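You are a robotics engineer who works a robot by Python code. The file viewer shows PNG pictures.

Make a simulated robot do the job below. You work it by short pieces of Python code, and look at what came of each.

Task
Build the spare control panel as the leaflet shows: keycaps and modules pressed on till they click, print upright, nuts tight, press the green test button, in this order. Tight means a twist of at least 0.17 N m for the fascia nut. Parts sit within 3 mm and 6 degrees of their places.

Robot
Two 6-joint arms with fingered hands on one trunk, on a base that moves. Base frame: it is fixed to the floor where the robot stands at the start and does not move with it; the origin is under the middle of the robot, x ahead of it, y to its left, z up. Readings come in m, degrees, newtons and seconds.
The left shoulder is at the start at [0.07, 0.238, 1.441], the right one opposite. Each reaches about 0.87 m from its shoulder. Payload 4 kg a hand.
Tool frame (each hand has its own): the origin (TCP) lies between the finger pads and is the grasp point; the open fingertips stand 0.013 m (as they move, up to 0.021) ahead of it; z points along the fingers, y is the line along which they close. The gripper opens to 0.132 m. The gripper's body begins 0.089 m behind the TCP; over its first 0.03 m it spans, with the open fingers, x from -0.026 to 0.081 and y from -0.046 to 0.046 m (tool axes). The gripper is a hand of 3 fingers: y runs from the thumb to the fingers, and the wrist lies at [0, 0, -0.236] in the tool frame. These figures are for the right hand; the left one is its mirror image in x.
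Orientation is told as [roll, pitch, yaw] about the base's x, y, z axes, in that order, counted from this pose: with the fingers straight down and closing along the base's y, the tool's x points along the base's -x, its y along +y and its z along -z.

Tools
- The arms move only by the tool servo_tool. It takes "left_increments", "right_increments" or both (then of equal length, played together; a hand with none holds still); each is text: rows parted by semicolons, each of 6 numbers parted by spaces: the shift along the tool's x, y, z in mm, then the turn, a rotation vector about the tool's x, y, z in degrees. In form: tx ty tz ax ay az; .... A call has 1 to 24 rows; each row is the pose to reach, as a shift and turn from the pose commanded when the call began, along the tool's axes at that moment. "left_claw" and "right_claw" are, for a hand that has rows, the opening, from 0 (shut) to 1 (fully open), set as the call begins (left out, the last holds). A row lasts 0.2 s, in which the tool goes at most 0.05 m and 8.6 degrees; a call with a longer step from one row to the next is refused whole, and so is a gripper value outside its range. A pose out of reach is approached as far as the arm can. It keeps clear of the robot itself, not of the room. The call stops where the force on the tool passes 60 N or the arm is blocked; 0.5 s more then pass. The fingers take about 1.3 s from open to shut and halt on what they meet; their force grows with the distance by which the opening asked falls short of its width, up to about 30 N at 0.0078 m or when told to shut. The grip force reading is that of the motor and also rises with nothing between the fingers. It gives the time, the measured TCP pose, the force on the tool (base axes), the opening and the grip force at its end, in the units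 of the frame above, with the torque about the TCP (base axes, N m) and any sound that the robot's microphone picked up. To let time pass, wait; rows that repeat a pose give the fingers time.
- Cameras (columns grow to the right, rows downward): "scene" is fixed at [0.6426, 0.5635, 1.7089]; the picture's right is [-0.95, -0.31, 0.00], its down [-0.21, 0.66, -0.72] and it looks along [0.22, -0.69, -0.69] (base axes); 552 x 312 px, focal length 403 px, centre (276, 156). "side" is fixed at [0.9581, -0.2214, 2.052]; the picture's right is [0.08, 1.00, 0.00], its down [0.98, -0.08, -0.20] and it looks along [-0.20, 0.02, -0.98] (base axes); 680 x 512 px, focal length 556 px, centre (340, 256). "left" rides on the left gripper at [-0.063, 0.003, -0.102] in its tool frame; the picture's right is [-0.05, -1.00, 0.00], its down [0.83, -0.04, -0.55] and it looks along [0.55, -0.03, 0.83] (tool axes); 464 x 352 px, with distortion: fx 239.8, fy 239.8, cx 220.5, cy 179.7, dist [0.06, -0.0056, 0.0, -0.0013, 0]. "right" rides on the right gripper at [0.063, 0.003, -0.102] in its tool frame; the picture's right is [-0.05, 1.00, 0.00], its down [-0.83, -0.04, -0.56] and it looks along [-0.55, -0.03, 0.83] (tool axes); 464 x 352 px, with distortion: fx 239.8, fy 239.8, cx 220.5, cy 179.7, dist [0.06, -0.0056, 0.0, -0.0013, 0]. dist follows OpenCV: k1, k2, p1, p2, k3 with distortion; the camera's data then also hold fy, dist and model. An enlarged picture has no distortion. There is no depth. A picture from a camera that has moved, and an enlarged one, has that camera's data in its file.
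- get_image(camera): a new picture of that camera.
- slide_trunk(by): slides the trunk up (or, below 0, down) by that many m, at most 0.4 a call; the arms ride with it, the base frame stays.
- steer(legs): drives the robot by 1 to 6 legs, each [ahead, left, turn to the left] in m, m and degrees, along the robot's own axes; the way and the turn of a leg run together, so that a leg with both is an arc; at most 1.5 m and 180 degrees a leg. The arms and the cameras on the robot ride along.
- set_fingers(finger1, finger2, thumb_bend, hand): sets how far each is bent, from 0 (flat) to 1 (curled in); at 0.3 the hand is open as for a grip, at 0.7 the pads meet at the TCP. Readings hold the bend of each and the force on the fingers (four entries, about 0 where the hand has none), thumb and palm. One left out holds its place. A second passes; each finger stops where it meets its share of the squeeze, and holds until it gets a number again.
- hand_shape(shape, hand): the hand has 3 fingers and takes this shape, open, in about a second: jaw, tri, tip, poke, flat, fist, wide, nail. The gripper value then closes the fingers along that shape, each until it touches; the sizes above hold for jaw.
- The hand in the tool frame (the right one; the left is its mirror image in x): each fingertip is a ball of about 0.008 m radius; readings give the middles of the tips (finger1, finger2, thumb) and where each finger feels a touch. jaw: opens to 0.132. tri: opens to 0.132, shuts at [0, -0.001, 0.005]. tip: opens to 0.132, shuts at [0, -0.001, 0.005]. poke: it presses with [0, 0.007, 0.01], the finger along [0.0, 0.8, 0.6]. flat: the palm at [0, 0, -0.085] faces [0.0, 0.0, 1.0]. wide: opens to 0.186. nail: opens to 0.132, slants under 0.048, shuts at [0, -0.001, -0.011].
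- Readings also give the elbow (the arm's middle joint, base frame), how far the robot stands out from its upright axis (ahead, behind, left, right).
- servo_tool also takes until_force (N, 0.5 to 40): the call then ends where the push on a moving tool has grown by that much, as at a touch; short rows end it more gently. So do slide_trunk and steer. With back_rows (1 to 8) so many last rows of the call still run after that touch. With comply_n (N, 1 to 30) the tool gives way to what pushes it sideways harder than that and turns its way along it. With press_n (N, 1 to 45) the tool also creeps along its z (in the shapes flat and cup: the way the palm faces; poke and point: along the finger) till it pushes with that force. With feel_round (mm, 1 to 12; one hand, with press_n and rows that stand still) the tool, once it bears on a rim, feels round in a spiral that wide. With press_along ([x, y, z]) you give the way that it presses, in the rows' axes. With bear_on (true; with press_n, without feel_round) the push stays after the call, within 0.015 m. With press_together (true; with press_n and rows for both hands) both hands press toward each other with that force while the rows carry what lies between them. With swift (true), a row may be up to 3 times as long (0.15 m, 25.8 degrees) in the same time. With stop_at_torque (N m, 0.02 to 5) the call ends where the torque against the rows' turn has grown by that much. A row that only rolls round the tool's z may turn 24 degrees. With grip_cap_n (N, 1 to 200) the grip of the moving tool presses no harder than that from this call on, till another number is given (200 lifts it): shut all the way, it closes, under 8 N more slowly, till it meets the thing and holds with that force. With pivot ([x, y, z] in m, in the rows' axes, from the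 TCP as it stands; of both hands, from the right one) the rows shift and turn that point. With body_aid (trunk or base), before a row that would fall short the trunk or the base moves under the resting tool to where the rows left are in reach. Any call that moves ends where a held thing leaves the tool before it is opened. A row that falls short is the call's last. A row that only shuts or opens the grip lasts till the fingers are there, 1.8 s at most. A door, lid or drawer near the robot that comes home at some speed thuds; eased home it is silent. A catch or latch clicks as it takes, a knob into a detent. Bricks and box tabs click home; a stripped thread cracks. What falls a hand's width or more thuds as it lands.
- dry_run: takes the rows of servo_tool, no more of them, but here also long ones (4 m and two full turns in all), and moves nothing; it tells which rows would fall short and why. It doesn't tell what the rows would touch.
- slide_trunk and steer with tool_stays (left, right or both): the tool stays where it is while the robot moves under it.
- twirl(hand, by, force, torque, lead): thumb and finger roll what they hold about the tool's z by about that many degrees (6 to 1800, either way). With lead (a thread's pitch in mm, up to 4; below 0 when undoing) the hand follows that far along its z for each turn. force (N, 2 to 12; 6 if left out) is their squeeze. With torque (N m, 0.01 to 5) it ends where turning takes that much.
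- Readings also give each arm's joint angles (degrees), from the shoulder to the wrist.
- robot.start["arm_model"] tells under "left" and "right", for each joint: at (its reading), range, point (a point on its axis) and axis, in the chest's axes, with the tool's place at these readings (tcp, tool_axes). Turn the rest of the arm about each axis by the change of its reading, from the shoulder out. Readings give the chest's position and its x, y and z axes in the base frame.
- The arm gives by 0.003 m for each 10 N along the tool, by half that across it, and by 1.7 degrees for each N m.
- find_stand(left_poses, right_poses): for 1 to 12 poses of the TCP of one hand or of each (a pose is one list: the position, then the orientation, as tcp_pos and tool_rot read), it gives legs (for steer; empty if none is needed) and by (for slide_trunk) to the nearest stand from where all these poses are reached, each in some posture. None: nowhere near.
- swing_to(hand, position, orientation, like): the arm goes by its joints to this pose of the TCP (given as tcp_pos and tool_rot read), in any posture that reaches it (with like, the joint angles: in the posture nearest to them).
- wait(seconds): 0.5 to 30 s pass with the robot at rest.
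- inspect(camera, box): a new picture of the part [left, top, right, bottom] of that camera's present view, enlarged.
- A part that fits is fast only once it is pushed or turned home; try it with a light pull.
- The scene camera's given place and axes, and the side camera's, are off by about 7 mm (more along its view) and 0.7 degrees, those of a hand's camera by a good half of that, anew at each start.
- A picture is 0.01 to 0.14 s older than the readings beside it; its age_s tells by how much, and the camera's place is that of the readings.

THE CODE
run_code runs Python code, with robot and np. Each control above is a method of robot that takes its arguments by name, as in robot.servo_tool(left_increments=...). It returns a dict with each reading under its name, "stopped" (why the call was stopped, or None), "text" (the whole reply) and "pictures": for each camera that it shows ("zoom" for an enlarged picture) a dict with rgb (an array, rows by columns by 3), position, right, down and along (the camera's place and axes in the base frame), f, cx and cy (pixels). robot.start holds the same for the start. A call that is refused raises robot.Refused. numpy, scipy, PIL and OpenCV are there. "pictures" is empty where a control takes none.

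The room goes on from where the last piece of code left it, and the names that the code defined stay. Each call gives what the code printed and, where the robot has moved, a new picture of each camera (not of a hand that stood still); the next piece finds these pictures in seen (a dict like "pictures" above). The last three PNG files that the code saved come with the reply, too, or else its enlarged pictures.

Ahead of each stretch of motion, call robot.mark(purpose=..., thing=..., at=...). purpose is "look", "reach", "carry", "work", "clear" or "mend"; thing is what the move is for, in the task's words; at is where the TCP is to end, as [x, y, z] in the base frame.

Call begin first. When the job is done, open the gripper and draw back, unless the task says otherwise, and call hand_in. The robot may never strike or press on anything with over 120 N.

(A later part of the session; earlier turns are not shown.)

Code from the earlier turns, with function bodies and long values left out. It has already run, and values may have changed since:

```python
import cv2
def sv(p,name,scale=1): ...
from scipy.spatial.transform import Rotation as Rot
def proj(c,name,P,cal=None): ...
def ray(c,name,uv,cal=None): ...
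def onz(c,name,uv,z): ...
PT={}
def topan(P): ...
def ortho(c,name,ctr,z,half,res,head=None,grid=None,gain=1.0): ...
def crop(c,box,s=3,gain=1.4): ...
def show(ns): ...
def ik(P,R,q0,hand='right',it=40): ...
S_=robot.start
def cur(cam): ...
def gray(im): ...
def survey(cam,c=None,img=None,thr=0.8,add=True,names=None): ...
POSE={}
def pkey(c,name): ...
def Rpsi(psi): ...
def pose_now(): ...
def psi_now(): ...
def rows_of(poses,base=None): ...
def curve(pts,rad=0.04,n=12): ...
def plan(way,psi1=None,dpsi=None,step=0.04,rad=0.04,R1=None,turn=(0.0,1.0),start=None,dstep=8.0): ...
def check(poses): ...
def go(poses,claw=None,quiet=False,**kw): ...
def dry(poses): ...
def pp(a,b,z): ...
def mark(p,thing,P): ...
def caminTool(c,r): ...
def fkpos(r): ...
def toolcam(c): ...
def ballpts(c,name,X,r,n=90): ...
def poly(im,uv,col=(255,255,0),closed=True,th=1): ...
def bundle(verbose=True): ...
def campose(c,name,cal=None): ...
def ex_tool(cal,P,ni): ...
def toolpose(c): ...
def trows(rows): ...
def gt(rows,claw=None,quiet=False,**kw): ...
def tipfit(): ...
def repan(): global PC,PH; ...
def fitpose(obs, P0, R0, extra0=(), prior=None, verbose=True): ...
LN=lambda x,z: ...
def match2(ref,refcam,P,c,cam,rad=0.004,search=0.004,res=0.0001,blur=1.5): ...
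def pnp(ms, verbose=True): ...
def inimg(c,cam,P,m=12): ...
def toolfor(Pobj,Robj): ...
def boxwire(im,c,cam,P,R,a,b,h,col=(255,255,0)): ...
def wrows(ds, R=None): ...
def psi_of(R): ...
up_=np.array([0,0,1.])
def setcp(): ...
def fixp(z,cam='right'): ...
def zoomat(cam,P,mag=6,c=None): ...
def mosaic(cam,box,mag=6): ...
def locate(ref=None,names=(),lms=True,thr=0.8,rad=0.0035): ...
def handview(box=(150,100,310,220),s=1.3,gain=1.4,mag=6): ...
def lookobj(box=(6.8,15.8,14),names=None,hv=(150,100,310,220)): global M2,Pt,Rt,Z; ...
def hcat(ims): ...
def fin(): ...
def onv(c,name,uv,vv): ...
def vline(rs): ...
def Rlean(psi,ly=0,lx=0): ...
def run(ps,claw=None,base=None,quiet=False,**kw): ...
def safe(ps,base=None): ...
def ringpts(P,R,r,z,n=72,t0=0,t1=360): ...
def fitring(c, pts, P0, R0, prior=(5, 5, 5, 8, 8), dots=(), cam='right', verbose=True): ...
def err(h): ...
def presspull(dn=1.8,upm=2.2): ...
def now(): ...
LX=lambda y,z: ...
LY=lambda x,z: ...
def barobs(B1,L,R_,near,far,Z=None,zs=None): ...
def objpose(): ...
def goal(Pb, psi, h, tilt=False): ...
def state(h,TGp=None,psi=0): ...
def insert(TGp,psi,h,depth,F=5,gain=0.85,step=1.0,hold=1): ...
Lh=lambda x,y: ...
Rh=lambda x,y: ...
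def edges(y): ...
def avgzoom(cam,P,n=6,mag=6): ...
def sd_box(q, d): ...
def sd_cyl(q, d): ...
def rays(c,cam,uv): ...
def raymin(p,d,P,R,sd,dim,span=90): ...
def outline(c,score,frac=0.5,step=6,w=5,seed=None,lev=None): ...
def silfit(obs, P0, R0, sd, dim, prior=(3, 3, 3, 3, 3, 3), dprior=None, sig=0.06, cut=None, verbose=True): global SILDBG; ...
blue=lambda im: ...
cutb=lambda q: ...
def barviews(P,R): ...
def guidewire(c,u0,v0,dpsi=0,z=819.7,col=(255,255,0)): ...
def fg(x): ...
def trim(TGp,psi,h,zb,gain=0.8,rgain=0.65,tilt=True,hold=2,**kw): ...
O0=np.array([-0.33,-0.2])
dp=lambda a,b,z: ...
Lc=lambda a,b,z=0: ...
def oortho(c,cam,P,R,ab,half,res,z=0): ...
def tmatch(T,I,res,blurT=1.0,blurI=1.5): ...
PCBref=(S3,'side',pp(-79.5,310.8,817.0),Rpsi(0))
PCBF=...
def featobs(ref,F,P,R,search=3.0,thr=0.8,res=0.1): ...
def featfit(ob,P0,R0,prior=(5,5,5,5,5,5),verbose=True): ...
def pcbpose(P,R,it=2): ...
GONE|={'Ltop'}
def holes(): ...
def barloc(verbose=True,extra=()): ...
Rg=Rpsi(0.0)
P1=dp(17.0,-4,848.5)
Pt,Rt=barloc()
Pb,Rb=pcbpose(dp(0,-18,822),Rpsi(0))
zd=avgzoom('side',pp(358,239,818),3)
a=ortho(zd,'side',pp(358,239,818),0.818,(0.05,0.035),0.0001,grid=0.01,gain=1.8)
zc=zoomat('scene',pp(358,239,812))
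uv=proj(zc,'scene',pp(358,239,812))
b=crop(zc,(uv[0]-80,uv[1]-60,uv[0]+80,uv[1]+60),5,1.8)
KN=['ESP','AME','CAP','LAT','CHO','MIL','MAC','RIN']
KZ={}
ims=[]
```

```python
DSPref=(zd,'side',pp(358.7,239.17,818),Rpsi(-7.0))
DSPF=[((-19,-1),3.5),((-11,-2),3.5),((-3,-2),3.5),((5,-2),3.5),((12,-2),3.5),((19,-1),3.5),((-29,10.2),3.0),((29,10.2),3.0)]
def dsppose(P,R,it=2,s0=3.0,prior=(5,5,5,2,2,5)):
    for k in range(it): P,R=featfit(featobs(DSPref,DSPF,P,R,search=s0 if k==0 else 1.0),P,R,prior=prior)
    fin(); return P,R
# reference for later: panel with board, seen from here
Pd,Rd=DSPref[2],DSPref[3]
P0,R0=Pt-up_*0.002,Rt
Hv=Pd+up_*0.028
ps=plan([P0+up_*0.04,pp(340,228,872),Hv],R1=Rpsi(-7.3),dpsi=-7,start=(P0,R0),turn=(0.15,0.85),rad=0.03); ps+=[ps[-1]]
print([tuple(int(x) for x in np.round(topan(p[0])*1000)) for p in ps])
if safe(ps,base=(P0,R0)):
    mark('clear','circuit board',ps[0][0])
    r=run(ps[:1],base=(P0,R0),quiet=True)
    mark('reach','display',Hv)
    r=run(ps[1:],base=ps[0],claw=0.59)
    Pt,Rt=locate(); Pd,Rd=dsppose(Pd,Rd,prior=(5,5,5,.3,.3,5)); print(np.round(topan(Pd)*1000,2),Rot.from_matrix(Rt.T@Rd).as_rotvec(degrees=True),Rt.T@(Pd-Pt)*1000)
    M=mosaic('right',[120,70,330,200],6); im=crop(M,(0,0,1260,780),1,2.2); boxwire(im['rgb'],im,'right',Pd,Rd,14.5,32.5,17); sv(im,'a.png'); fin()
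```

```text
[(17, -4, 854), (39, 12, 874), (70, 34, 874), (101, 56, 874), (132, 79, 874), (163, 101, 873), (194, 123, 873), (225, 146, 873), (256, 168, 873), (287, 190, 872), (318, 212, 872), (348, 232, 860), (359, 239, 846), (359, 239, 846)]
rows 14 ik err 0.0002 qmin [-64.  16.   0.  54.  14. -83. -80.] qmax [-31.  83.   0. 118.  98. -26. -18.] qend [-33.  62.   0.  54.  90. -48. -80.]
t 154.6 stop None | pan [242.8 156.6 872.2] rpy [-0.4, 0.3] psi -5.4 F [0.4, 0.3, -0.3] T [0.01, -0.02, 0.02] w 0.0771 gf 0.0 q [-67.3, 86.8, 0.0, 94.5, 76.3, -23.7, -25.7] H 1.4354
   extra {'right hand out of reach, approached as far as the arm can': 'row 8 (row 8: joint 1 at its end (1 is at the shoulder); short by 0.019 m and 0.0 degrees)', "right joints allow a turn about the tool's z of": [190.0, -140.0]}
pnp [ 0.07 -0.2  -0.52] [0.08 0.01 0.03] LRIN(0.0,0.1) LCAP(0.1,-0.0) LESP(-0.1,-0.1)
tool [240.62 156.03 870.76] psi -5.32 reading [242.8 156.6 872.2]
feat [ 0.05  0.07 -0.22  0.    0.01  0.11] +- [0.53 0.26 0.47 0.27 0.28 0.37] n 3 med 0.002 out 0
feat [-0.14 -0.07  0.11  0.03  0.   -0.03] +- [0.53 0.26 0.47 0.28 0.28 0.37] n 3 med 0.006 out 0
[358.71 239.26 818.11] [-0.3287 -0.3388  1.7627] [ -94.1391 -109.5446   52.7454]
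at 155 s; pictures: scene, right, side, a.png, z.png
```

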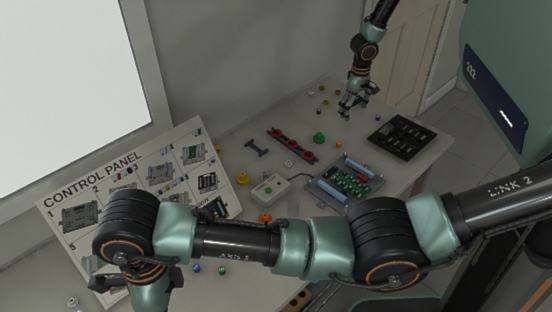

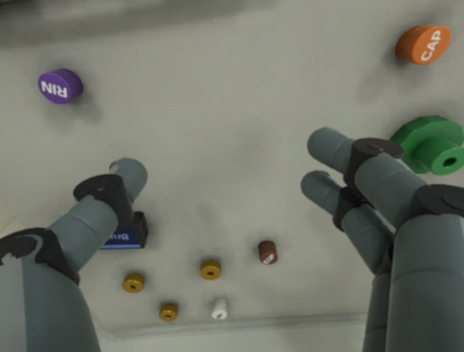

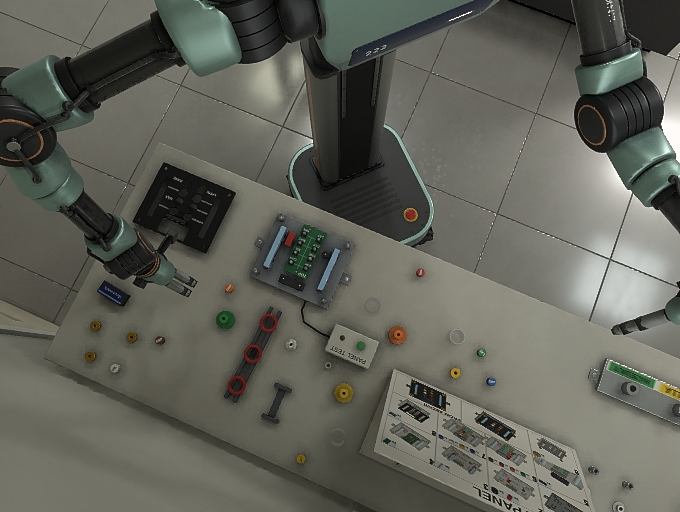

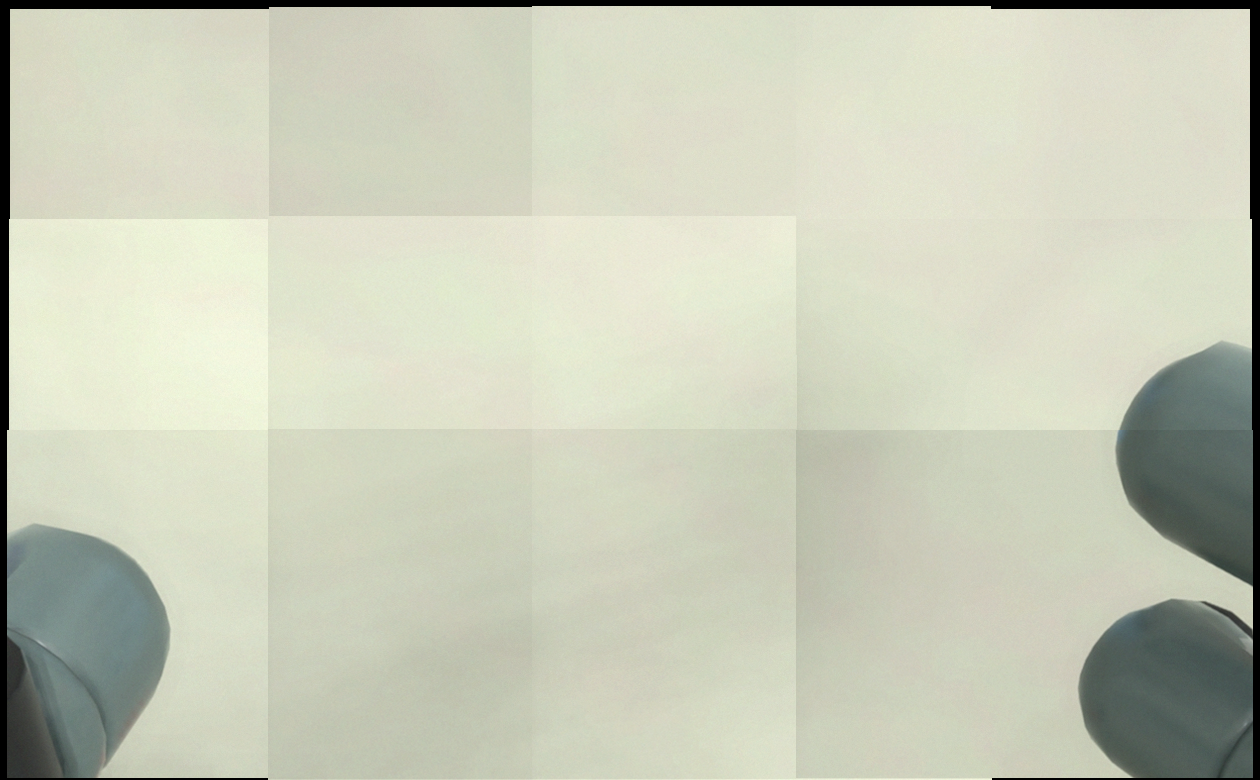

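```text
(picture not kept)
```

```python
print([ (j['range']) for j in robot.start['arm_model']['right']['joints']] if 'joints' in robot.start['arm_model']['right'] else robot.start['arm_model']['right'])
def check(poses,show=False):
    C=np.array(S_['chest position']); A=np.array(S_['chest axes']).T; q=np.array(S_['right_joint angles'],float); Q=[]; worst=0
    for P,R in poses:
        q,e=ik(A.T@(P-C),A.T@R,q); Q.append(q.copy()); worst=max(worst,e)
    Q=np.array(Q); print('rows',len(poses),'ik err %.4f'%worst,'qmin',np.round(Q.min(0)),'qmax',np.round(Q.max(0)),'qend',np.round(Q[-1]))
    if show: print(np.round(Q))
    return worst<0.002 and np.abs(Q[:,6]).max()<170 and Q[:,1].max()<76
Pd,Rd=DSPref[2],DSPref[3]; Hv=Pd+up_*0.028
ps=plan([pp(275,195,850),Hv],R1=Rpsi(-7.3),dpsi=-2,start=(Pt,Rt),rad=0.03,step=0.025); ps+=[ps[-1]]
check(ps,True); print(robot.dry_run(right_increments=rows_of(ps,base=(Pt,Rt)))['text'])
```

```text
{'at': [-23.75, 89.33, 0.0, 128.16, 74.24, -71.88, -49.45], 'range': [[-66.0, 170.0], [-23.0, 147.0], [0.0, 0.0], [2.0, 144.0], [-164.0, 164.0], [-115.0, 115.0], [-172.0, 172.0]], 'point': [[0.0662, -0.1665, 0.0008], [0.0662, -0.2363, 0.0008], [0.0658, -0.3324, -0.0001], [0.0921, -0.5568, -0.0143], [0.182, -0.518, -0.0531], [0.3372, -0.3856, -0.1193], [0.3374, -0.3856, -0.1743]], 'axis': [[0.0, -1.0, 0.001], [-0.9163, 0.0004, 0.4004], [0.0, 0.0, 0.0], [0.4004, -0.0108, 0.9163], [0.7234, 0.6175, -0.3088], [0.65, -0.7599, 0.0034], [0.004, -0.0011, -1.0]], 'slides': [False, False, False, False, False, False, False], 'tcp': [0.3381, -0.3858, -0.3557], 'tool_axes': [[-1.0, 0.0, -0.004], [0.0, 1.0, -0.0011], [0.004, -0.0011, -1.0]]}
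rows 8 ik err 0.0001 qmin [-57.  63.   0.  55.  76. -47. -79.] qmax [-34.  77.   0.  91.  91. -34. -36.] qend [-34.  63.   0.  55.  91. -47. -79.]
[[-57.  77.   0.  91.  76. -34. -36.]
 [-50.  71.   0.  84.  78. -38. -45.]
 [-46.  68.   0.  78.  80. -41. -53.]
 [-44.  66.   0.  72.  84. -42. -60.]
 [-41.  65.   0.  66.  88. -44. -68.]
 [-37.  63.   0.  59.  90. -46. -75.]
 [-34.  63.   0.  55.  91. -47. -79.]
 [-34.  63.   0.  55.  91. -47. -79.]]
every row is in reach
right fingertips at the last pose, as now bent (base frame): [[0.764, -0.669, 0.843], [0.783, -0.683, 0.844], [0.719, -0.753, 0.845]]
at 155 s; pictures: scene, side
```

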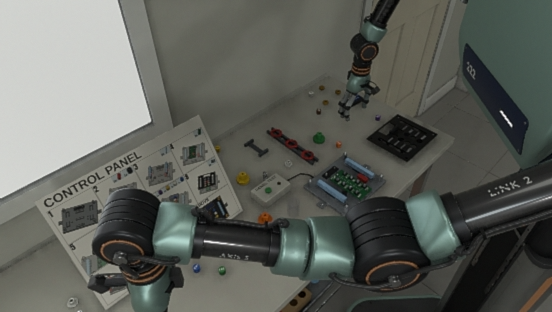

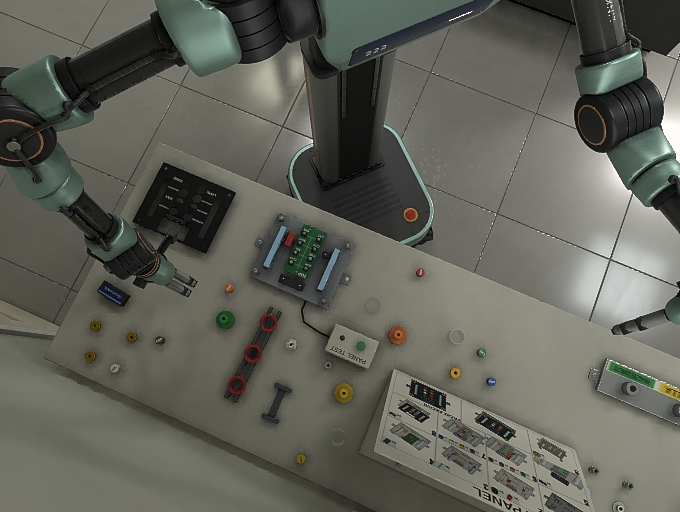

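```python
mark('reach','display',Hv)
r=run(ps)
Pt,Rt=locate(); Pd,Rd=dsppose(Pd,Rd,prior=(5,5,5,.3,.3,5)); print(np.round(topan(Pd)*1000,2),Rot.from_matrix(Rt.T@Rd).as_rotvec(degrees=True),Rt.T@(Pd-Pt)*1000)
M=mosaic('right',[130,70,320,190],6); im=crop(M,(0,0,1140,720),1,2.2); boxwire(im['rgb'],im,'right',Pd,Rd,14.5,32.5,17); sv(im,'a.png'); fin()
```

```text
t 156.5 stop None | pan [362.  241.  849.7] rpy [-0.3, -0.1] psi -7.3 F [-0.3, -0.1, 0.3] T [0.01, 0.02, 0.0] w 0.0771 gf 0.0 q [-37.4, 64.3, 0.0, 56.9, 93.0, -45.6, -78.3] H 1.4354
   extra {"right joints allow a turn about the tool's z of": [250.0, -90.0]}
pnp [ 0.12 -1.62  0.15] [ 0.07  0.01 -0.07] LMIL(0.0,-0.1) Ldisp1(0.0,0.0) Ldisp2(-0.1,0.0)
tool [359.78 240.44 849.38] psi -7.15 reading [362.  241.  849.7]
feat [-0.13  0.08  0.15 -0.03 -0.    0.02] +- [0.06 0.02 0.12 0.17 0.24 0.09] n 8 med 0.007 out 0
feat [-0.   -0.    0.   -0.    0.01  0.01] +- [0.06 0.02 0.12 0.17 0.24 0.09] n 8 med 0.005 out 0
[358.64 239.32 817.85] [-0.3148  0.2632 -0.1155] [ 1.4019  1.139  31.5143]
at 157 s; pictures: scene, right, side, a.png, z.png
```

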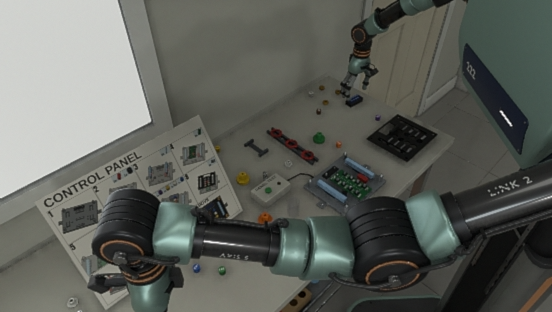

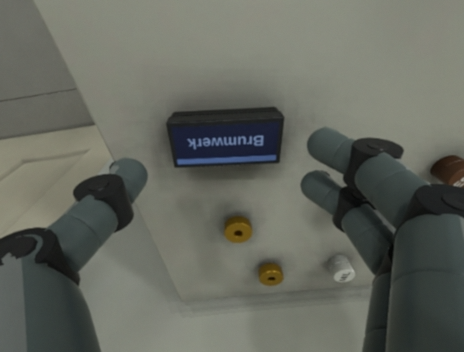

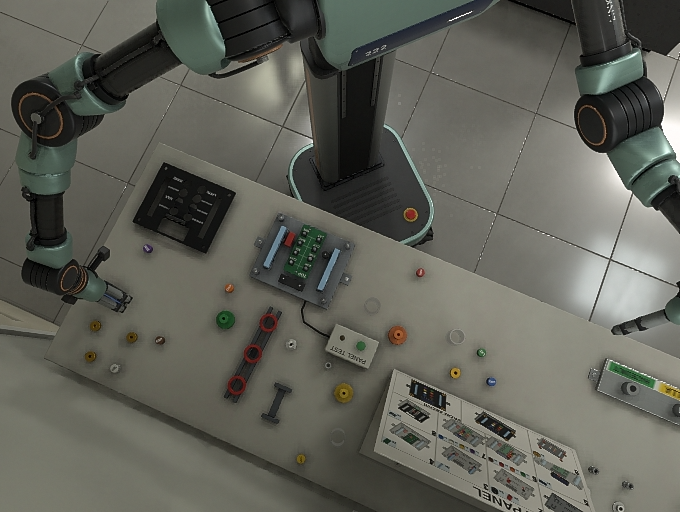

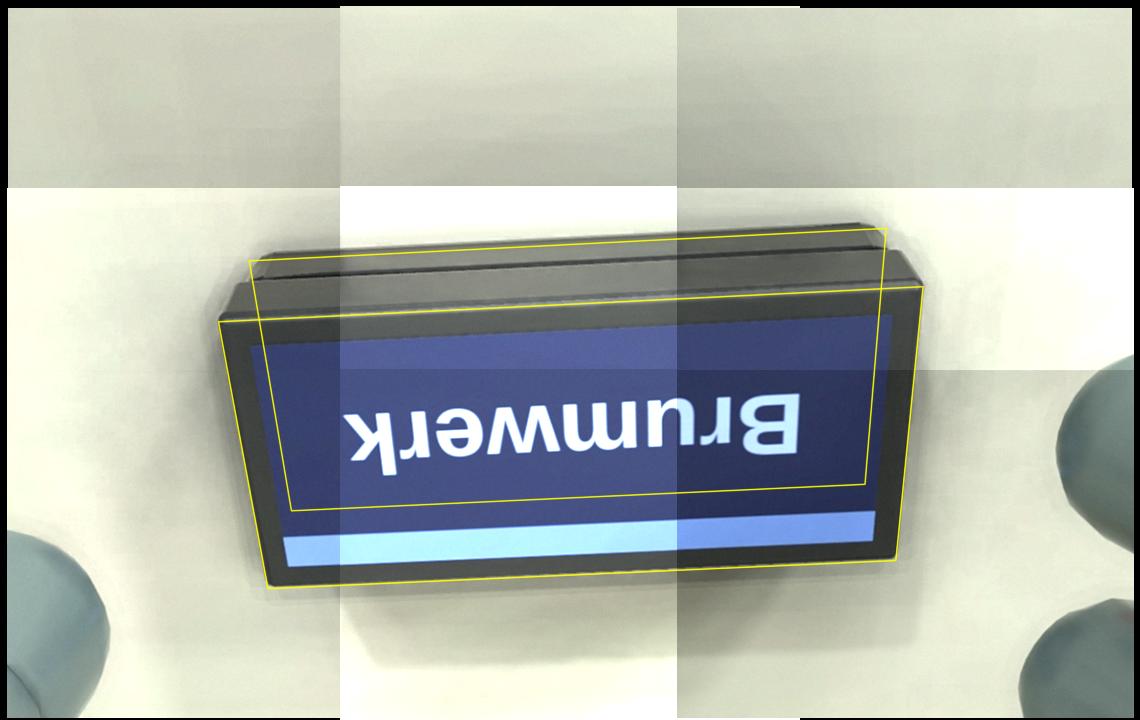

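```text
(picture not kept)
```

```python
Rg=Rd; Pg=Pd-Rg@np.array([0.0002,0.0005,0.0003])
mark('reach','display',Pg)
r=run(plan([Pg+up_*0.003],R1=Rg,start=(Pt,Rt),step=0.011)+[(Pg,Rg),(Pg,Rg)],until_force=5)
Pt,Rt=locate(); Pd,Rd=dsppose(Pd,Rd,prior=(5,5,5,.3,.3,5)); print(np.round(topan(Pd)*1000,2),Rot.from_matrix(Rt.T@Rd).as_rotvec(degrees=True),Rt.T@(Pd-Pt)*1000)
```

```text
t 158.2 stop None | pan [358.4 240.9 818.8] rpy [0.6, -0.1] psi -7.2 F [0.7, -0.2, 0.5] T [0.03, 0.0, 0.0] w 0.0771 gf 0.0 q [-25.0, 56.6, 0.0, 46.3, 85.5, -49.3, -85.0] H 1.4353
   extra {"right joints allow a turn about the tool's z of": [250.0, -80.0]}
pnp [-0.25 -0.47 -0.04] [ 0.01 -0.01 -0.  ] Ldisp1(0.0,-0.0) Ldisp2(-0.0,-0.0)
tool [357.04 241.11 817.6 ] psi -7.17 reading [358.4 240.9 818.8]
feat [ 0.12 -0.01 -0.29 -0.01  0.05 -0.04] +- [0.06 0.02 0.1  0.14 0.22 0.1 ] n 8 med 0.011 out 0
feat [ 0.   -0.    0.   -0.01  0.04 -0.01] +- [0.06 0.02 0.09 0.14 0.22 0.1 ] n 8 med 0.012 out 0
[358.64 239.2  818.14] [ 0.4361  0.0456 -0.1865] [ 1.6982 -1.8253 -0.5465]
at 158 s; pictures: scene, right, side, z.png
```

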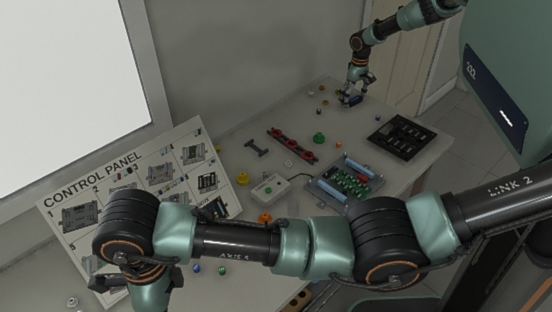

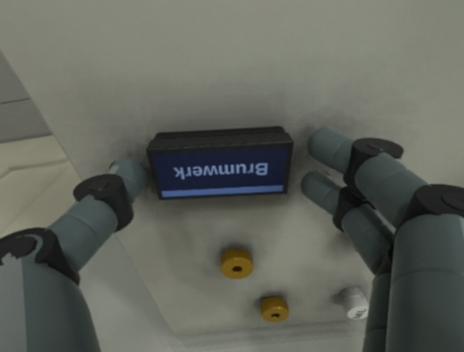

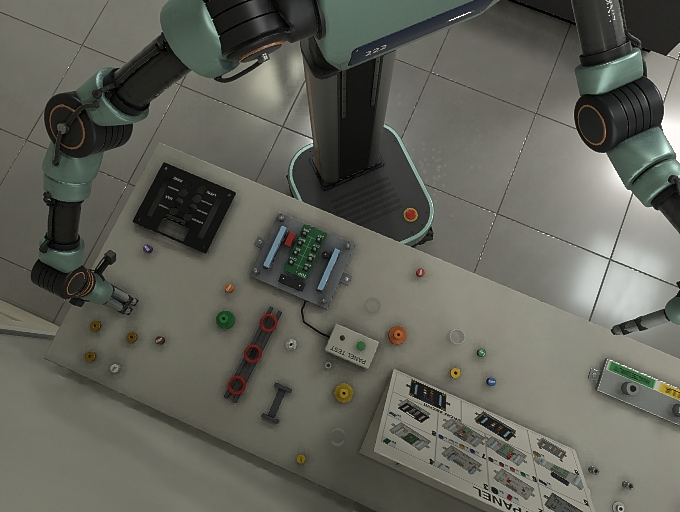

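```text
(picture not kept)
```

```python
r=gt([(1.2,-1.7,0),(1.2,-1.7,0)],quiet=True)
r=gt([(0,0,0),(0,0,0)],claw=0.40,grip_cap_n=12)
GONE|={'Ldisp1','Ldisp2'}
Pt,Rt=locate(); Pd,Rd=dsppose(Pd,Rd); hp=Rt.T@(Pd-Pt); hR=Rt.T@Rd
print(np.round(topan(Pd)*1000,2),Rot.from_matrix(hR).as_rotvec(degrees=True),hp*1000,S_['right_fingertips'],S_['right_finger forces'])
TGd=np.array([0,58])+O0
Pg,Rg=goal(pp(TGd[0],TGd[1],833),0,18,tilt=True)
ps=plan([Pt+up_*0.028,pp(250,240,856),pp(130,170,872),pp(15,65,874),Pg+up_*0.008,Pg+up_*0.003],R1=Rg,dpsi=psi_of(Rg)-psi_of(Rt),start=(Pt,Rt),rad=0.03,step=0.035,turn=(0.1,0.85))+[(Pg,Rg),(Pg,Rg)]
print([tuple(int(x) for x in np.round(topan(p[0])*1000)) for p in ps]); check(ps,True)
```

```text
t 160.1 stop None | pan [361.8 240.3 819.7] rpy [0.5, -0.1] psi -7.2 F [0.5, -1.1, -0.3] T [0.01, -0.05, 0.0] w 0.061 gf 11.6 q [-25.9, 56.9, 0.0, 46.9, 86.0, -48.9, -84.8] H 1.4353
   extra {'left_mean force': [0.21, -0.04, -0.07], 'right_mean force': [-0.09, -0.05, -0.14], 'right_touch': [[0.0121, 0.0341, 0.0056], [-0.0107, 0.0346, 0.0048], [0.0005, -0.0324, 0.0037]], "right joints allow a turn about the tool's z of": [250.0, -80.0]}
no landmarks
tool [360.11 239.1  818.83] psi -7.18 reading [361.8 240.3 819.7]
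feat [-0.19 -0.53 -1.14  0.08  0.38  0.34] +- [0.07 0.02 0.1  0.16 0.32 0.1 ] n 8 med 0.014 out 0
feat [-0.01 -0.    0.01 -0.    0.01  0.01] +- [0.07 0.02 0.1  0.16 0.32 0.11] n 8 med 0.016 out 0
[359.2  239.33 819.26] [0.4367 0.4325 0.1458] [-0.1199  0.9439 -0.4266] [[0.0116, 0.0394, 0.0043], [-0.0119, 0.0392, 0.0049], [-0.0001, -0.0392, 0.0041]] [4.6, 5.8, 0.0, 0.1, 10.4, 0.0]
[(358, 239, 836), (328, 239, 849), (294, 240, 852), (259, 238, 855), (227, 227, 859), (198, 209, 863), (168, 192, 867), (139, 174, 871), (111, 153, 872), (86, 130, 873), (60, 106, 873), (35, 83, 874), (9, 62, 867), (1, 58, 854), (1, 58, 851), (1, 58, 851)]
rows 16 ik err 0.0001 qmin [-36.  21.   0.  52.  19. -85. -81.] qmax [-22.  64.   0. 110.  89. -47. -31.] qend [-22.  21.   0. 107.  19. -84. -37.]
[[-31.  60.   0.  52.  89. -48. -81.]
 [-36.  64.   0.  61.  87. -47. -72.]
 [-35.  64.   0.  67.  82. -48. -65.]
 [-33.  63.   0.  72.  76. -50. -58.]
 [-33.  63.   0.  78.  71. -52. -51.]
 [-34.  62.   0.  85.  66. -53. -44.]
 [-33.  61.   0.  91.  60. -57. -39.]
 [-32.  57.   0.  96.  55. -61. -35.]
 [-30.  53.   0. 100.  49. -66. -32.]
 [-28.  47.   0. 104.  43. -71. -31.]
 [-27.  41.   0. 107.  37. -76. -31.]
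 [-25.  33.   0. 110.  30. -81. -32.]
 [-23.  24.   0. 110.  22. -85. -34.]
 [-22.  21.   0. 108.  19. -84. -36.]
 [-22.  21.   0. 107.  19. -84. -37.]
 [-22.  21.   0. 107.  19. -84. -37.]]
at 160 s; pictures: scene, right, side, z.png
```

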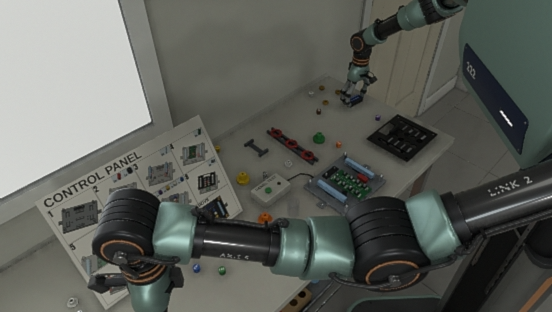

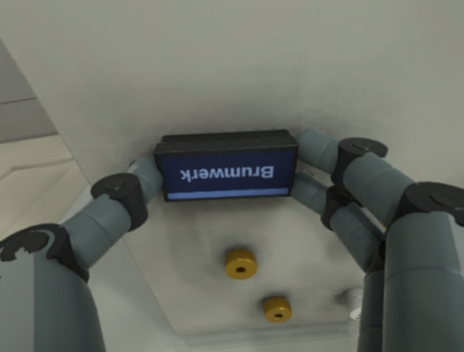

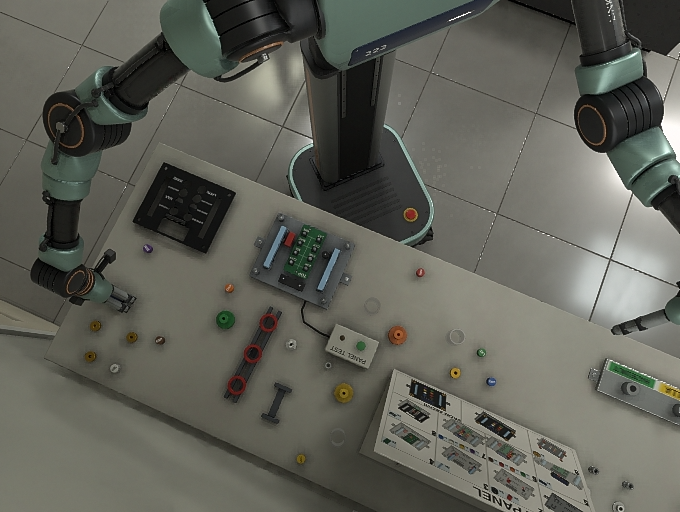

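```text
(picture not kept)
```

```python
SP=avgzoom('side',dp(0,-5,822),4); print(SP['rgb'].shape)
A_=[];B_=[]
P_,R_=dp(0,-18,822),Rpsi(0)
for ab,h in PCBF:
    off,s=tmatch(oortho(*PCBref,ab,h,0.1),oortho(SP,'side',P_,R_,ab,h+2,0.1),0.1,1.5,1.5)
    if s>0.85: A_.append(ab); B_.append(off)
A_=np.array(A_,float);B_=np.array(B_)
Mx=np.vstack([np.c_[np.ones(len(A_)),np.zeros(len(A_)),-A_[:,1]],np.c_[np.zeros(len(A_)),np.ones(len(A_)),A_[:,0]]]); x,*_=np.linalg.lstsq(Mx,np.r_[B_[:,0],B_[:,1]],rcond=None)
print(len(A_),x[:2],np.degrees(x[2]),np.std(Mx@x-np.r_[B_[:,0],B_[:,1]]))
PBpos=(dp(x[0],-18+x[1],822),Rpsi(np.degrees(x[2])))
im=ortho(SP,'side',dp(0,45,826),0.826,(0.035,0.025),0.00005,grid=0.005,gain=1.6); sv(im,'a.png'); fin()
```

```text
frame diff 0.8006902956495098
(512, 680, 3)
22 [ 0.8635 -0.8652] 0.059485719989079644 0.025113643693846898
at 160 s; pictures: a.png, z.png
```

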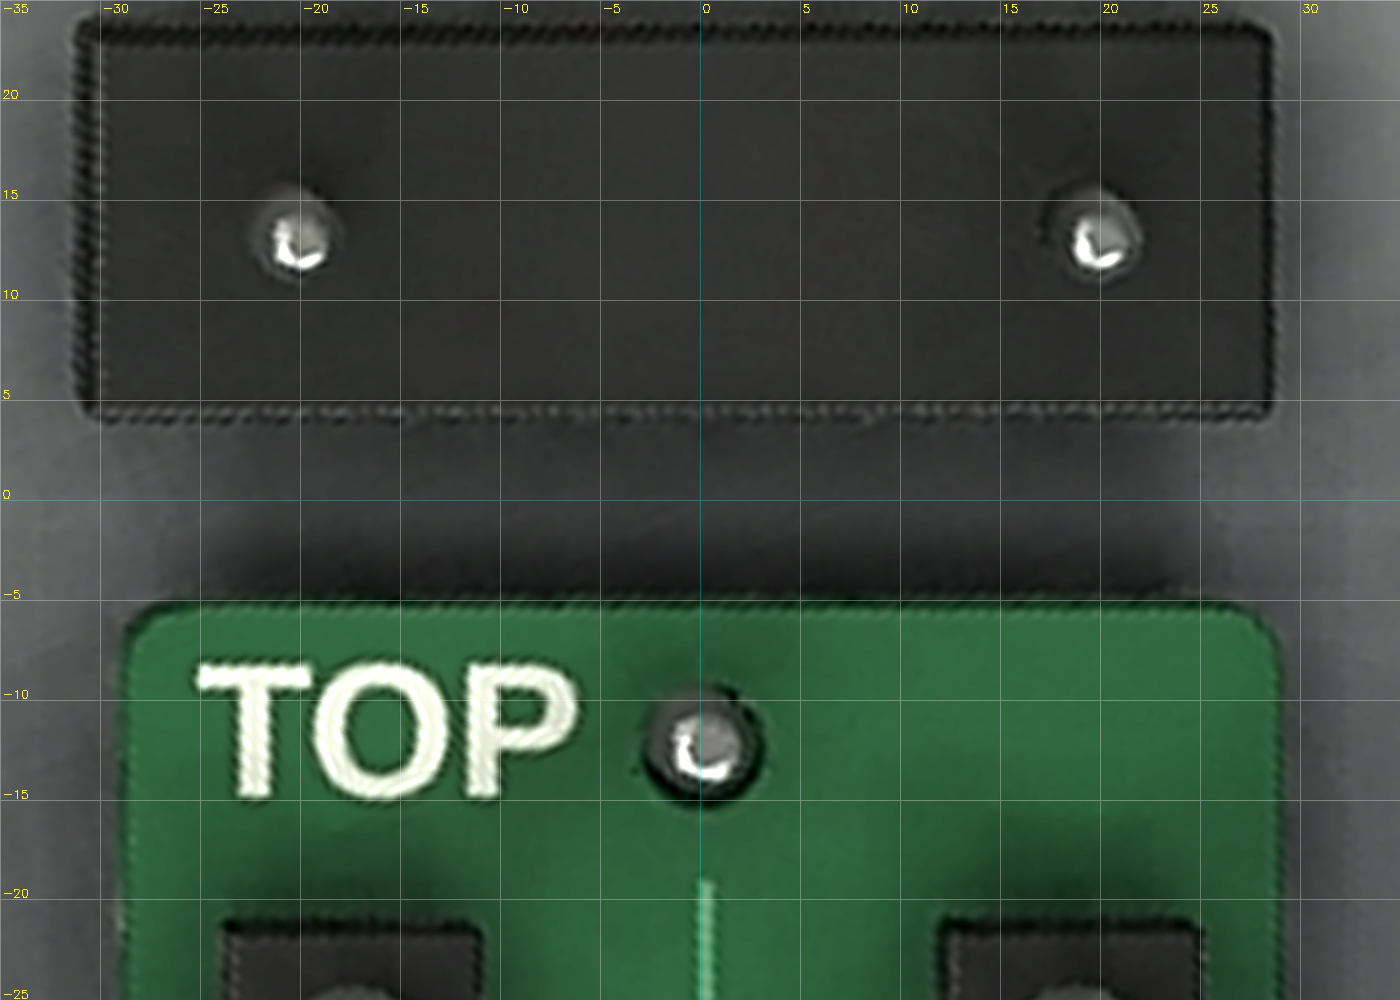

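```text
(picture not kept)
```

```python
PBpos=(dp(0.72,-18.72,823),Rpsi(0.06))
def pnp2(ms,verbose=True,sp=1.5,sr=0.1):
    c=ms[0][0]; key=pkey(c,'right'); PR=np.r_[[sp]*3,[np.radians(sr)*1e3]*3]
    def g(x):
        POSE[key]=x*1e-3; return np.concatenate([(proj(z,'right',X)-uv)/z['f']*np.linalg.norm(X-z['position'])*1000/s for z,X,uv,s,_ in ms])
    x=np.zeros(6)
    for fs in (30,10,4,2,2,2):
        r=g(x); J=np.stack([(g(x+e*1e-2)-r)/1e-2 for e in np.eye(6)],1); w=np.repeat(1/(1+(r.reshape(-1,2)**2).sum(1)/fs**2),2)
        x=x-np.linalg.solve(J.T@(J*w[:,None])+np.diag(1/PR**2),J.T@(w*r)+x/PR**2)
    e=np.linalg.norm(g(x).reshape(-1,2),axis=1)*np.array([m[3] for m in ms]); P,R=toolpose(c)
    if verbose: print('pnp',np.round(x[:3],2),np.round(np.degrees(x[3:]/1e3),2),'n',len(e),'med %.3f out %d'%(np.median(e),(e>.25).sum()),'tool',np.round(topan(P)*1000,2),'psi %.2f'%psi_of(R))
    return P,R
def panloc(verbose=True):
    c=setcp()
    for sr in (3.5,1.0):
        ob=featobs(PCBref,PCBF,*PBpos,search=sr,thr=0.85)
        P,R=pnp2([(z,PBpos[0]+PBpos[1]@m,uv,0.05,'') for z,m,uv in ob],verbose=verbose and sr==1.0)
    fin(); return P,R
if safe(ps):
    mark('carry','display',Pg)
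    r=run(ps)
    Pt,Rt=panloc(); Pd,Rd=dsppose(*objpose()); hp=Rt.T@(Pd-Pt); hR=Rt.T@Rd
    print(Rot.from_matrix(hR).as_rotvec(degrees=True),hp*1000); state(18,TGd,0)
```

```text
rows 16 ik err 0.0001 qmin [-36.  21.   0.  52.  19. -85. -81.] qmax [-22.  64.   0. 110.  89. -47. -31.] qend [-22.  21.   0. 107.  19. -84. -37.]
t 164.1 stop None | pan [  1.8  57.  847.6] rpy [0.3, -0.5] psi 0.0 F [0.4, 0.1, 0.0] T [0.02, 0.03, 0.01] w 0.0607 gf 12.1 q [-22.3, 20.7, 0.0, 107.2, 18.9, -83.3, -36.4] H 1.4346
   extra {'right_touch': [[0.0116, 0.0326, 0.0046], [-0.0128, 0.0328, 0.0052], [0.0004, -0.0327, 0.0042]], "right joints allow a turn about the tool's z of": [200.0, -130.0]}
pnp [-1.44  0.05 -1.93] [ 0.01 -0.01 -0.01] n 7 med 0.007 out 0 tool [  0.4   57.52 847.94] psi 0.09
feat [-0.03 -0.24  0.31  0.15  0.35  0.07] +- [0.07 0.02 0.11 0.17 0.33 0.11] n 8 med 0.024 out 0
feat [ 0.01 -0.01 -0.01 -0.03  0.07 -0.03] +- [0.07 0.02 0.11 0.16 0.33 0.11] n 8 med 0.021 out 0
[0.5544 0.8448 0.1796] [-0.1409  0.7003 -0.1317]
bottom [ -0.21  57.55 830.08] rot [0.29 0.36 0.09] off [ 0.12 -0.25]
at 164 s; pictures: scene, right, side, z.png
```

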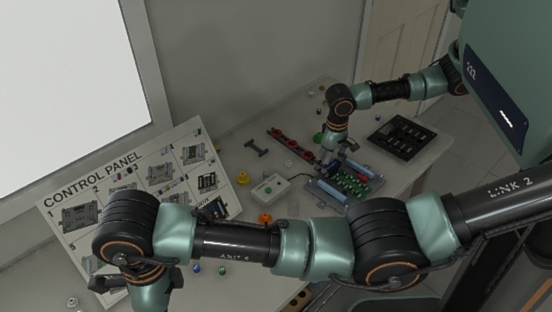

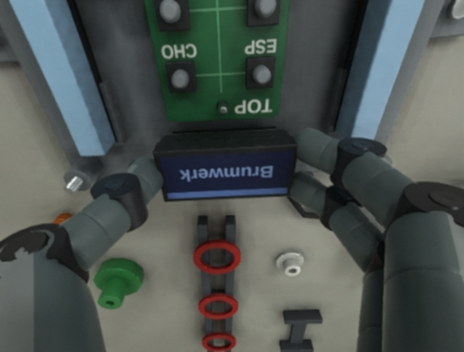

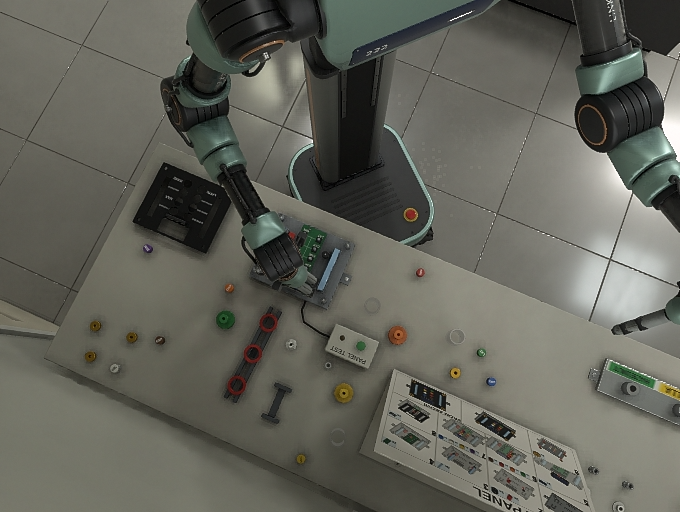

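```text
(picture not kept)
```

```python
mark('work','display',Pt-up_*0.011)
r=gt(wrows([(-0.1,0.2,-z) for z in [1.5,3]+list(np.arange(4,15.1,1.0))]),until_force=7)
Pt,Rt=panloc(); Pd,Rd=dsppose(*objpose()); hp=Rt.T@(Pd-Pt); hR=Rt.T@Rd
print(Rot.from_matrix(hR).as_rotvec(degrees=True),hp*1000); state(18,TGd,0)
```

```text
t 166.4 stop stopped in row 9 (right hand): the force on the tool changed by as much as was asked; the commanded pose now lies on the row's line, as far along as the tool got | pan [  1.4  58.2 841.4] rpy [0.3, -0.5] psi 0.0 F [-0.5, -0.8, 0.9] T [-0.03, 0.01, -0.01] w 0.0607 gf 12.2 q [-22.1, 20.2, 0.0, 106.0, 18.6, -82.4, -36.9] H 1.4346
   extra {'right_touch': [[0.0124, 0.0333, 0.0044], [-0.011, 0.033, 0.005], [-0.0003, -0.0332, 0.0043]], "right joints allow a turn about the tool's z of": [210.0, -130.0], 'stopped in row 9 (right hand)': "the force on the tool changed by as much as was asked; the commanded pose now lies on the row's line, as far along as the tool got"}
pnp [-0.62  0.84  0.19] [ 0.    0.03 -0.08] n 7 med 0.013 out 0 tool [  0.4   57.54 842.09] psi 0.06
feat [ 0.01 -0.07 -0.13 -0.03  0.49 -0.02] +- [0.07 0.02 0.1  0.16 0.32 0.11] n 8 med 0.019 out 0
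feat [-0.    0.    0.   -0.01 -0.03 -0.01] +- [0.07 0.02 0.1  0.15 0.32 0.11] n 8 med 0.018 out 0
[0.5117 1.3068 0.1514] [-0.1396  0.6341 -0.2617]
bottom [ -0.17  57.44 824.35] rot [0.2  0.77 0.09] off [ 0.16 -0.36]
at 166 s; pictures: scene, right, side, z.png
```

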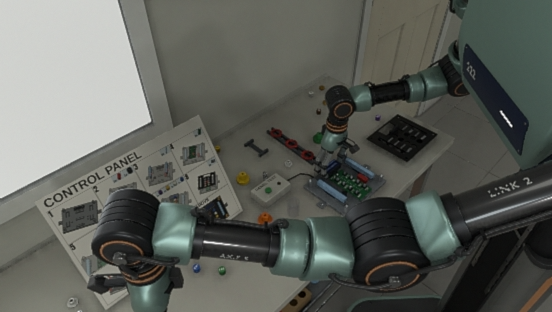

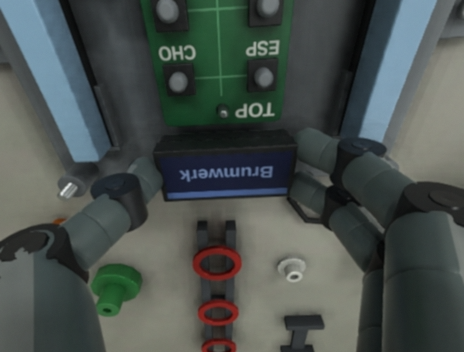

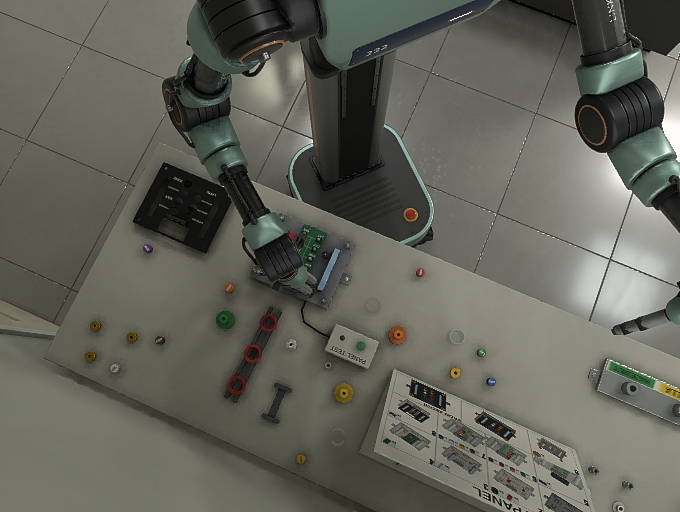

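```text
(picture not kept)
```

```python
Pk,Rk=Pt,Rt
M=mosaic('right',[135,90,315,210],6); im=crop(M,(0,0,1080,720),1.4,2.4); boxwire(im['rgb'],im,'right',Pd,Rd,14.5,32.5,18)
for X in [dp(0,33,828.3),dp(30,48,819.5),dp(-30,48,819.5),dp(30,48,813.3),dp(-30,48,813.3)]:
    q=proj(im,'right',X); cv2.drawMarker(im['rgb'],(int(q[0]),int(q[1])),(255,0,0),cv2.MARKER_CROSS,11,1)
sv(im,'a.png')
Pt,Rt=barloc(); state(18,TGd,0)
Pt,Rt=panloc()
zc=zoomat('scene',dp(0,58,825)); uv=proj(zc,'scene',dp(0,58,825)); sv(crop(zc,(uv[0]-90,uv[1]-70,uv[0]+90,uv[1]+70),6,2.2),'b.png'); fin()
```

```text
barloc [-0.41  1.05  0.2 ] [-0.03 -0.03 -0.03] n 333 med 0.059 out 24 tool [  0.34  57.79 842.23] psi -0.01
bottom [ -0.23  57.69 824.5 ] rot [0.22 0.74 0.17] off [ 0.1  -0.11]
pnp [-0.62  0.84  0.19] [ 0.    0.03 -0.08] n 7 med 0.013 out 0 tool [  0.4   57.54 842.09] psi 0.06
at 166 s; pictures: a.png, b.png, z.png
```

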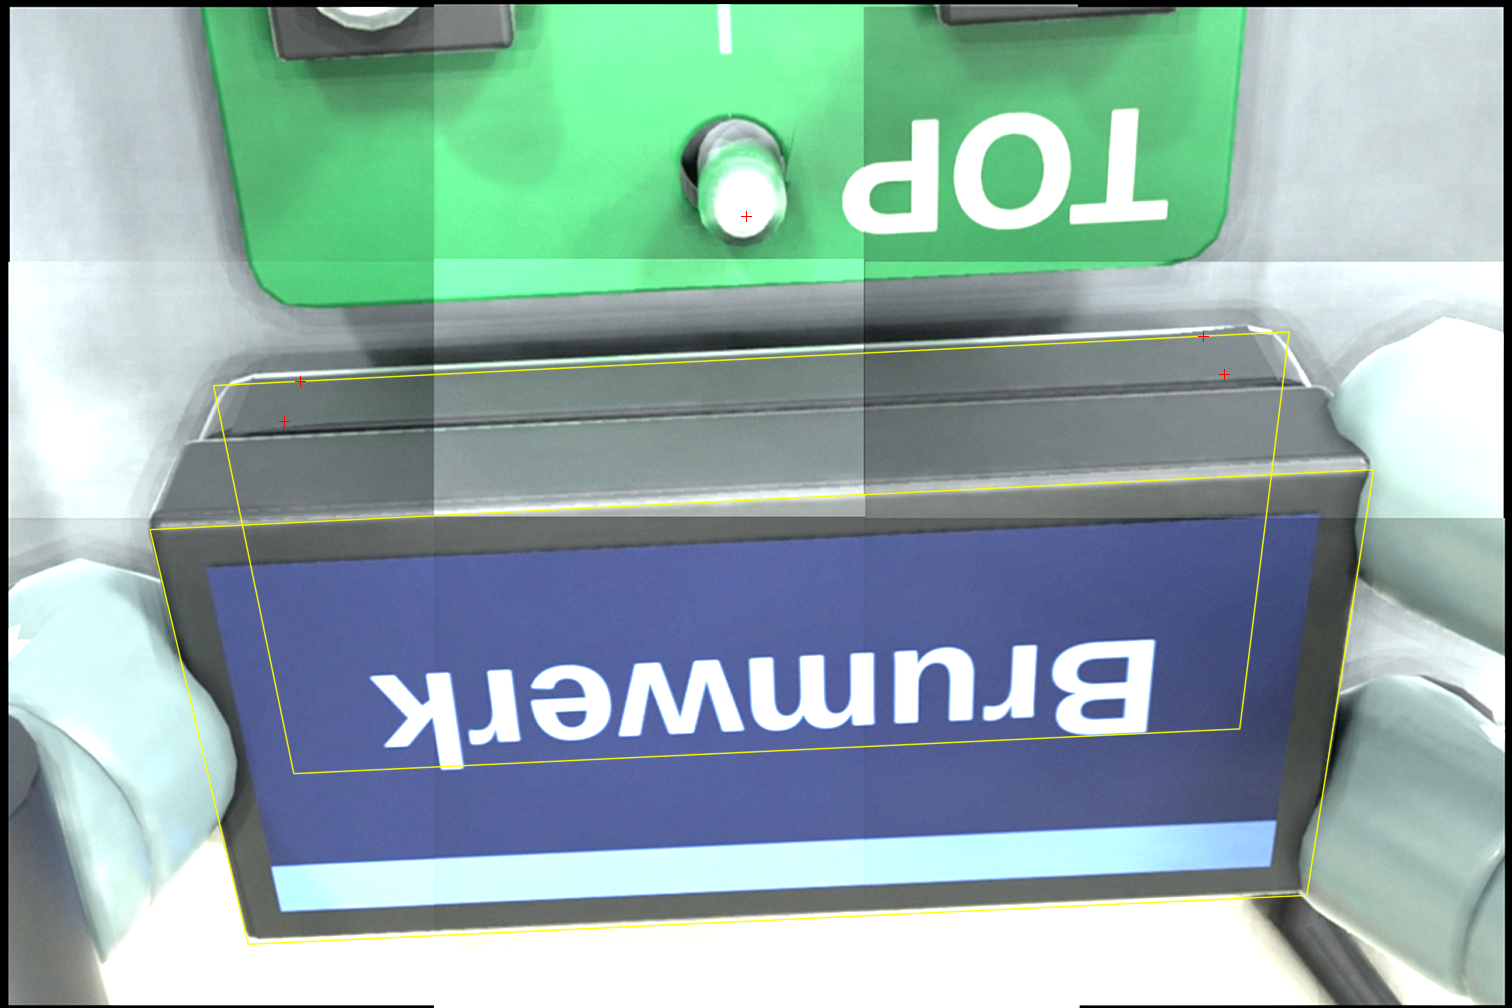

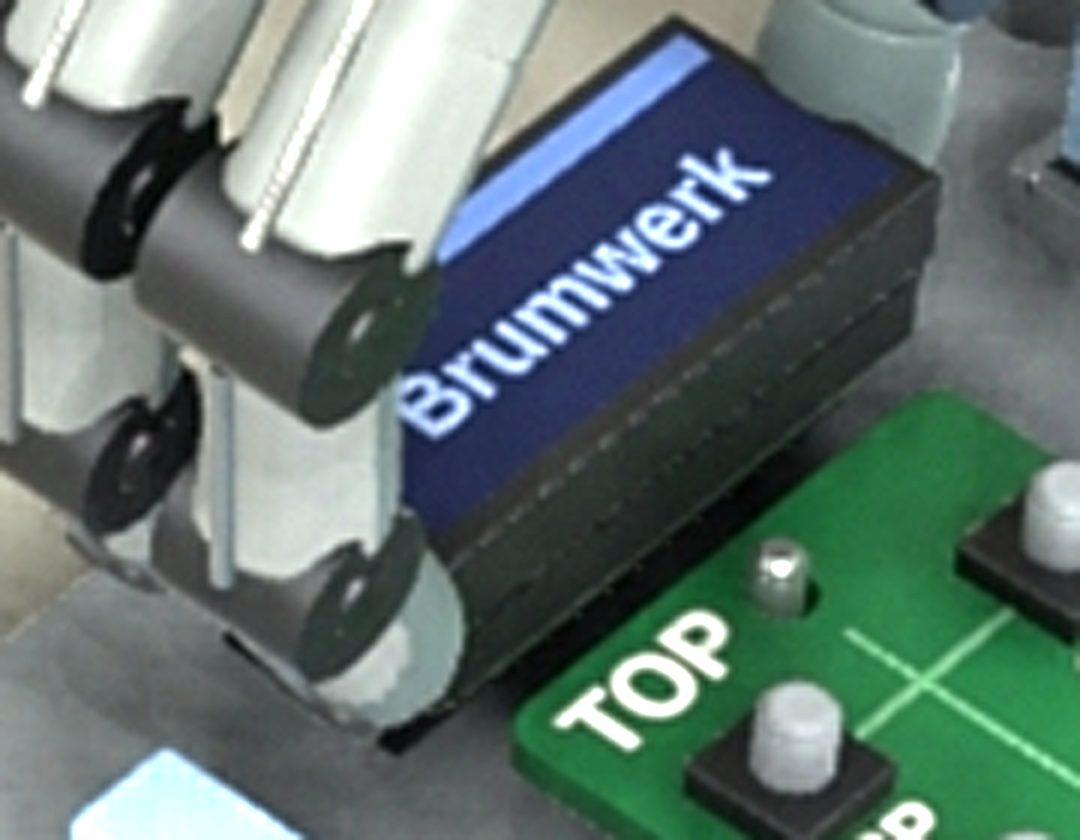

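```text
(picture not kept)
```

```python
def onobj(c,uv,P,R,z=0):
    p,d=ray(c,'right',uv); p=(p-P)@R*1000; d=d@R; q=p+d*(z-p[2])/d[2]; return np.round([-q[1],-q[0]],2)
for nm,uv,z in [('scrNR',(208,568),0),('scrNL',(1318,514),0),('scrFL',(1270,865),0),('scrFR',(280,911),0),('farR',(255,937),0.3),('farL',(1302,892),0.3),('nearR',(160,521),0.3),('nearL',(1362,463),0.3),('botR',(260,376),18),('botL',(1250,327),18),('midR',(205,441),10),('midL',(1315,387),10)]:
    print(nm,onobj(im,uv,Pd,Rd,z))
print(np.round(topan(onz(im,'right',(744,214),0.8283))*1000-np.r_[O0,0],2))
```

```text
scrNR [ 29.87 -12.  ]
scrNL [-29.87 -11.99]
scrFL [-29.97  11.98]
scrFR [30.1  11.98]
farR [32.08 14.19]
farL [-32.27  14.46]
nearR [ 31.96 -14.83]
nearL [-31.93 -14.77]
botR [ 29.59 -14.98]
botL [-30.1  -14.94]
midR [ 31.44 -14.7 ]
midL [-31.97 -14.64]
[  0.14  32.85 828.3 ]
at 166 s; pictures: none, as the robot has not moved
```

```python
r=gt(wrows([(-0.15,0.45,0),(-0.15,0.45,-0.3)]+[(-0.15,0.45,-z) for z in np.arange(1,9.1,1.0)]),until_force=10)
Pt,Rt=panloc(); Pd,Rd=dsppose(*objpose()); hp=Rt.T@(Pd-Pt); hR=Rt.T@Rd
print(Rot.from_matrix(hR).as_rotvec(degrees=True),hp*1000); state(18,TGd,0)
```

```text
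t 168.9 stop stopped in row 10 (right hand): the force on the tool changed by as much as was asked; the commanded pose now lies on the row's line, as far along as the tool got | pan [  2.4  58.2 839.9] rpy [0.2, -0.4] psi 0.0 F [-2.3, -0.5, 1.3] T [0.05, 0.01, 0.02] w 0.0603 gf 11.5 q [-21.7, 20.1, 0.0, 105.5, 18.6, -82.4, -37.1] H 1.4359
   extra {'right_touch': [[0.0112, 0.0332, 0.0043], [-0.0117, 0.033, 0.0046], [0.0001, -0.033, 0.004]], "right joints allow a turn about the tool's z of": [210.0, -130.0], 'stopped in row 10 (right hand)': "the force on the tool changed by as much as was asked; the commanded pose now lies on the row's line, as far along as the tool got"}
pnp [ 0.49  0.85 -0.99] [ 0.    0.01 -0.01] n 7 med 0.009 out 0 tool [ -0.06  58.53 840.94] psi 0.09
feat [-0.01 -0.44 -0.16  0.01  2.26  0.02] +- [0.07 0.02 0.11 0.16 0.31 0.11] n 8 med 0.026 out 0
feat [ 0.   -0.   -0.01 -0.04  0.06 -0.02] +- [0.08 0.02 0.1  0.15 0.31 0.11] n 8 med 0.019 out 0
[0.4819 3.623  0.1662] [-0.1447  0.1925 -0.4328]
bottom [ -0.19  57.66 823.4 ] rot [0.21 3.21 0.07] off [ 0.14 -0.14]
at 169 s; pictures: scene, side, z.png
```

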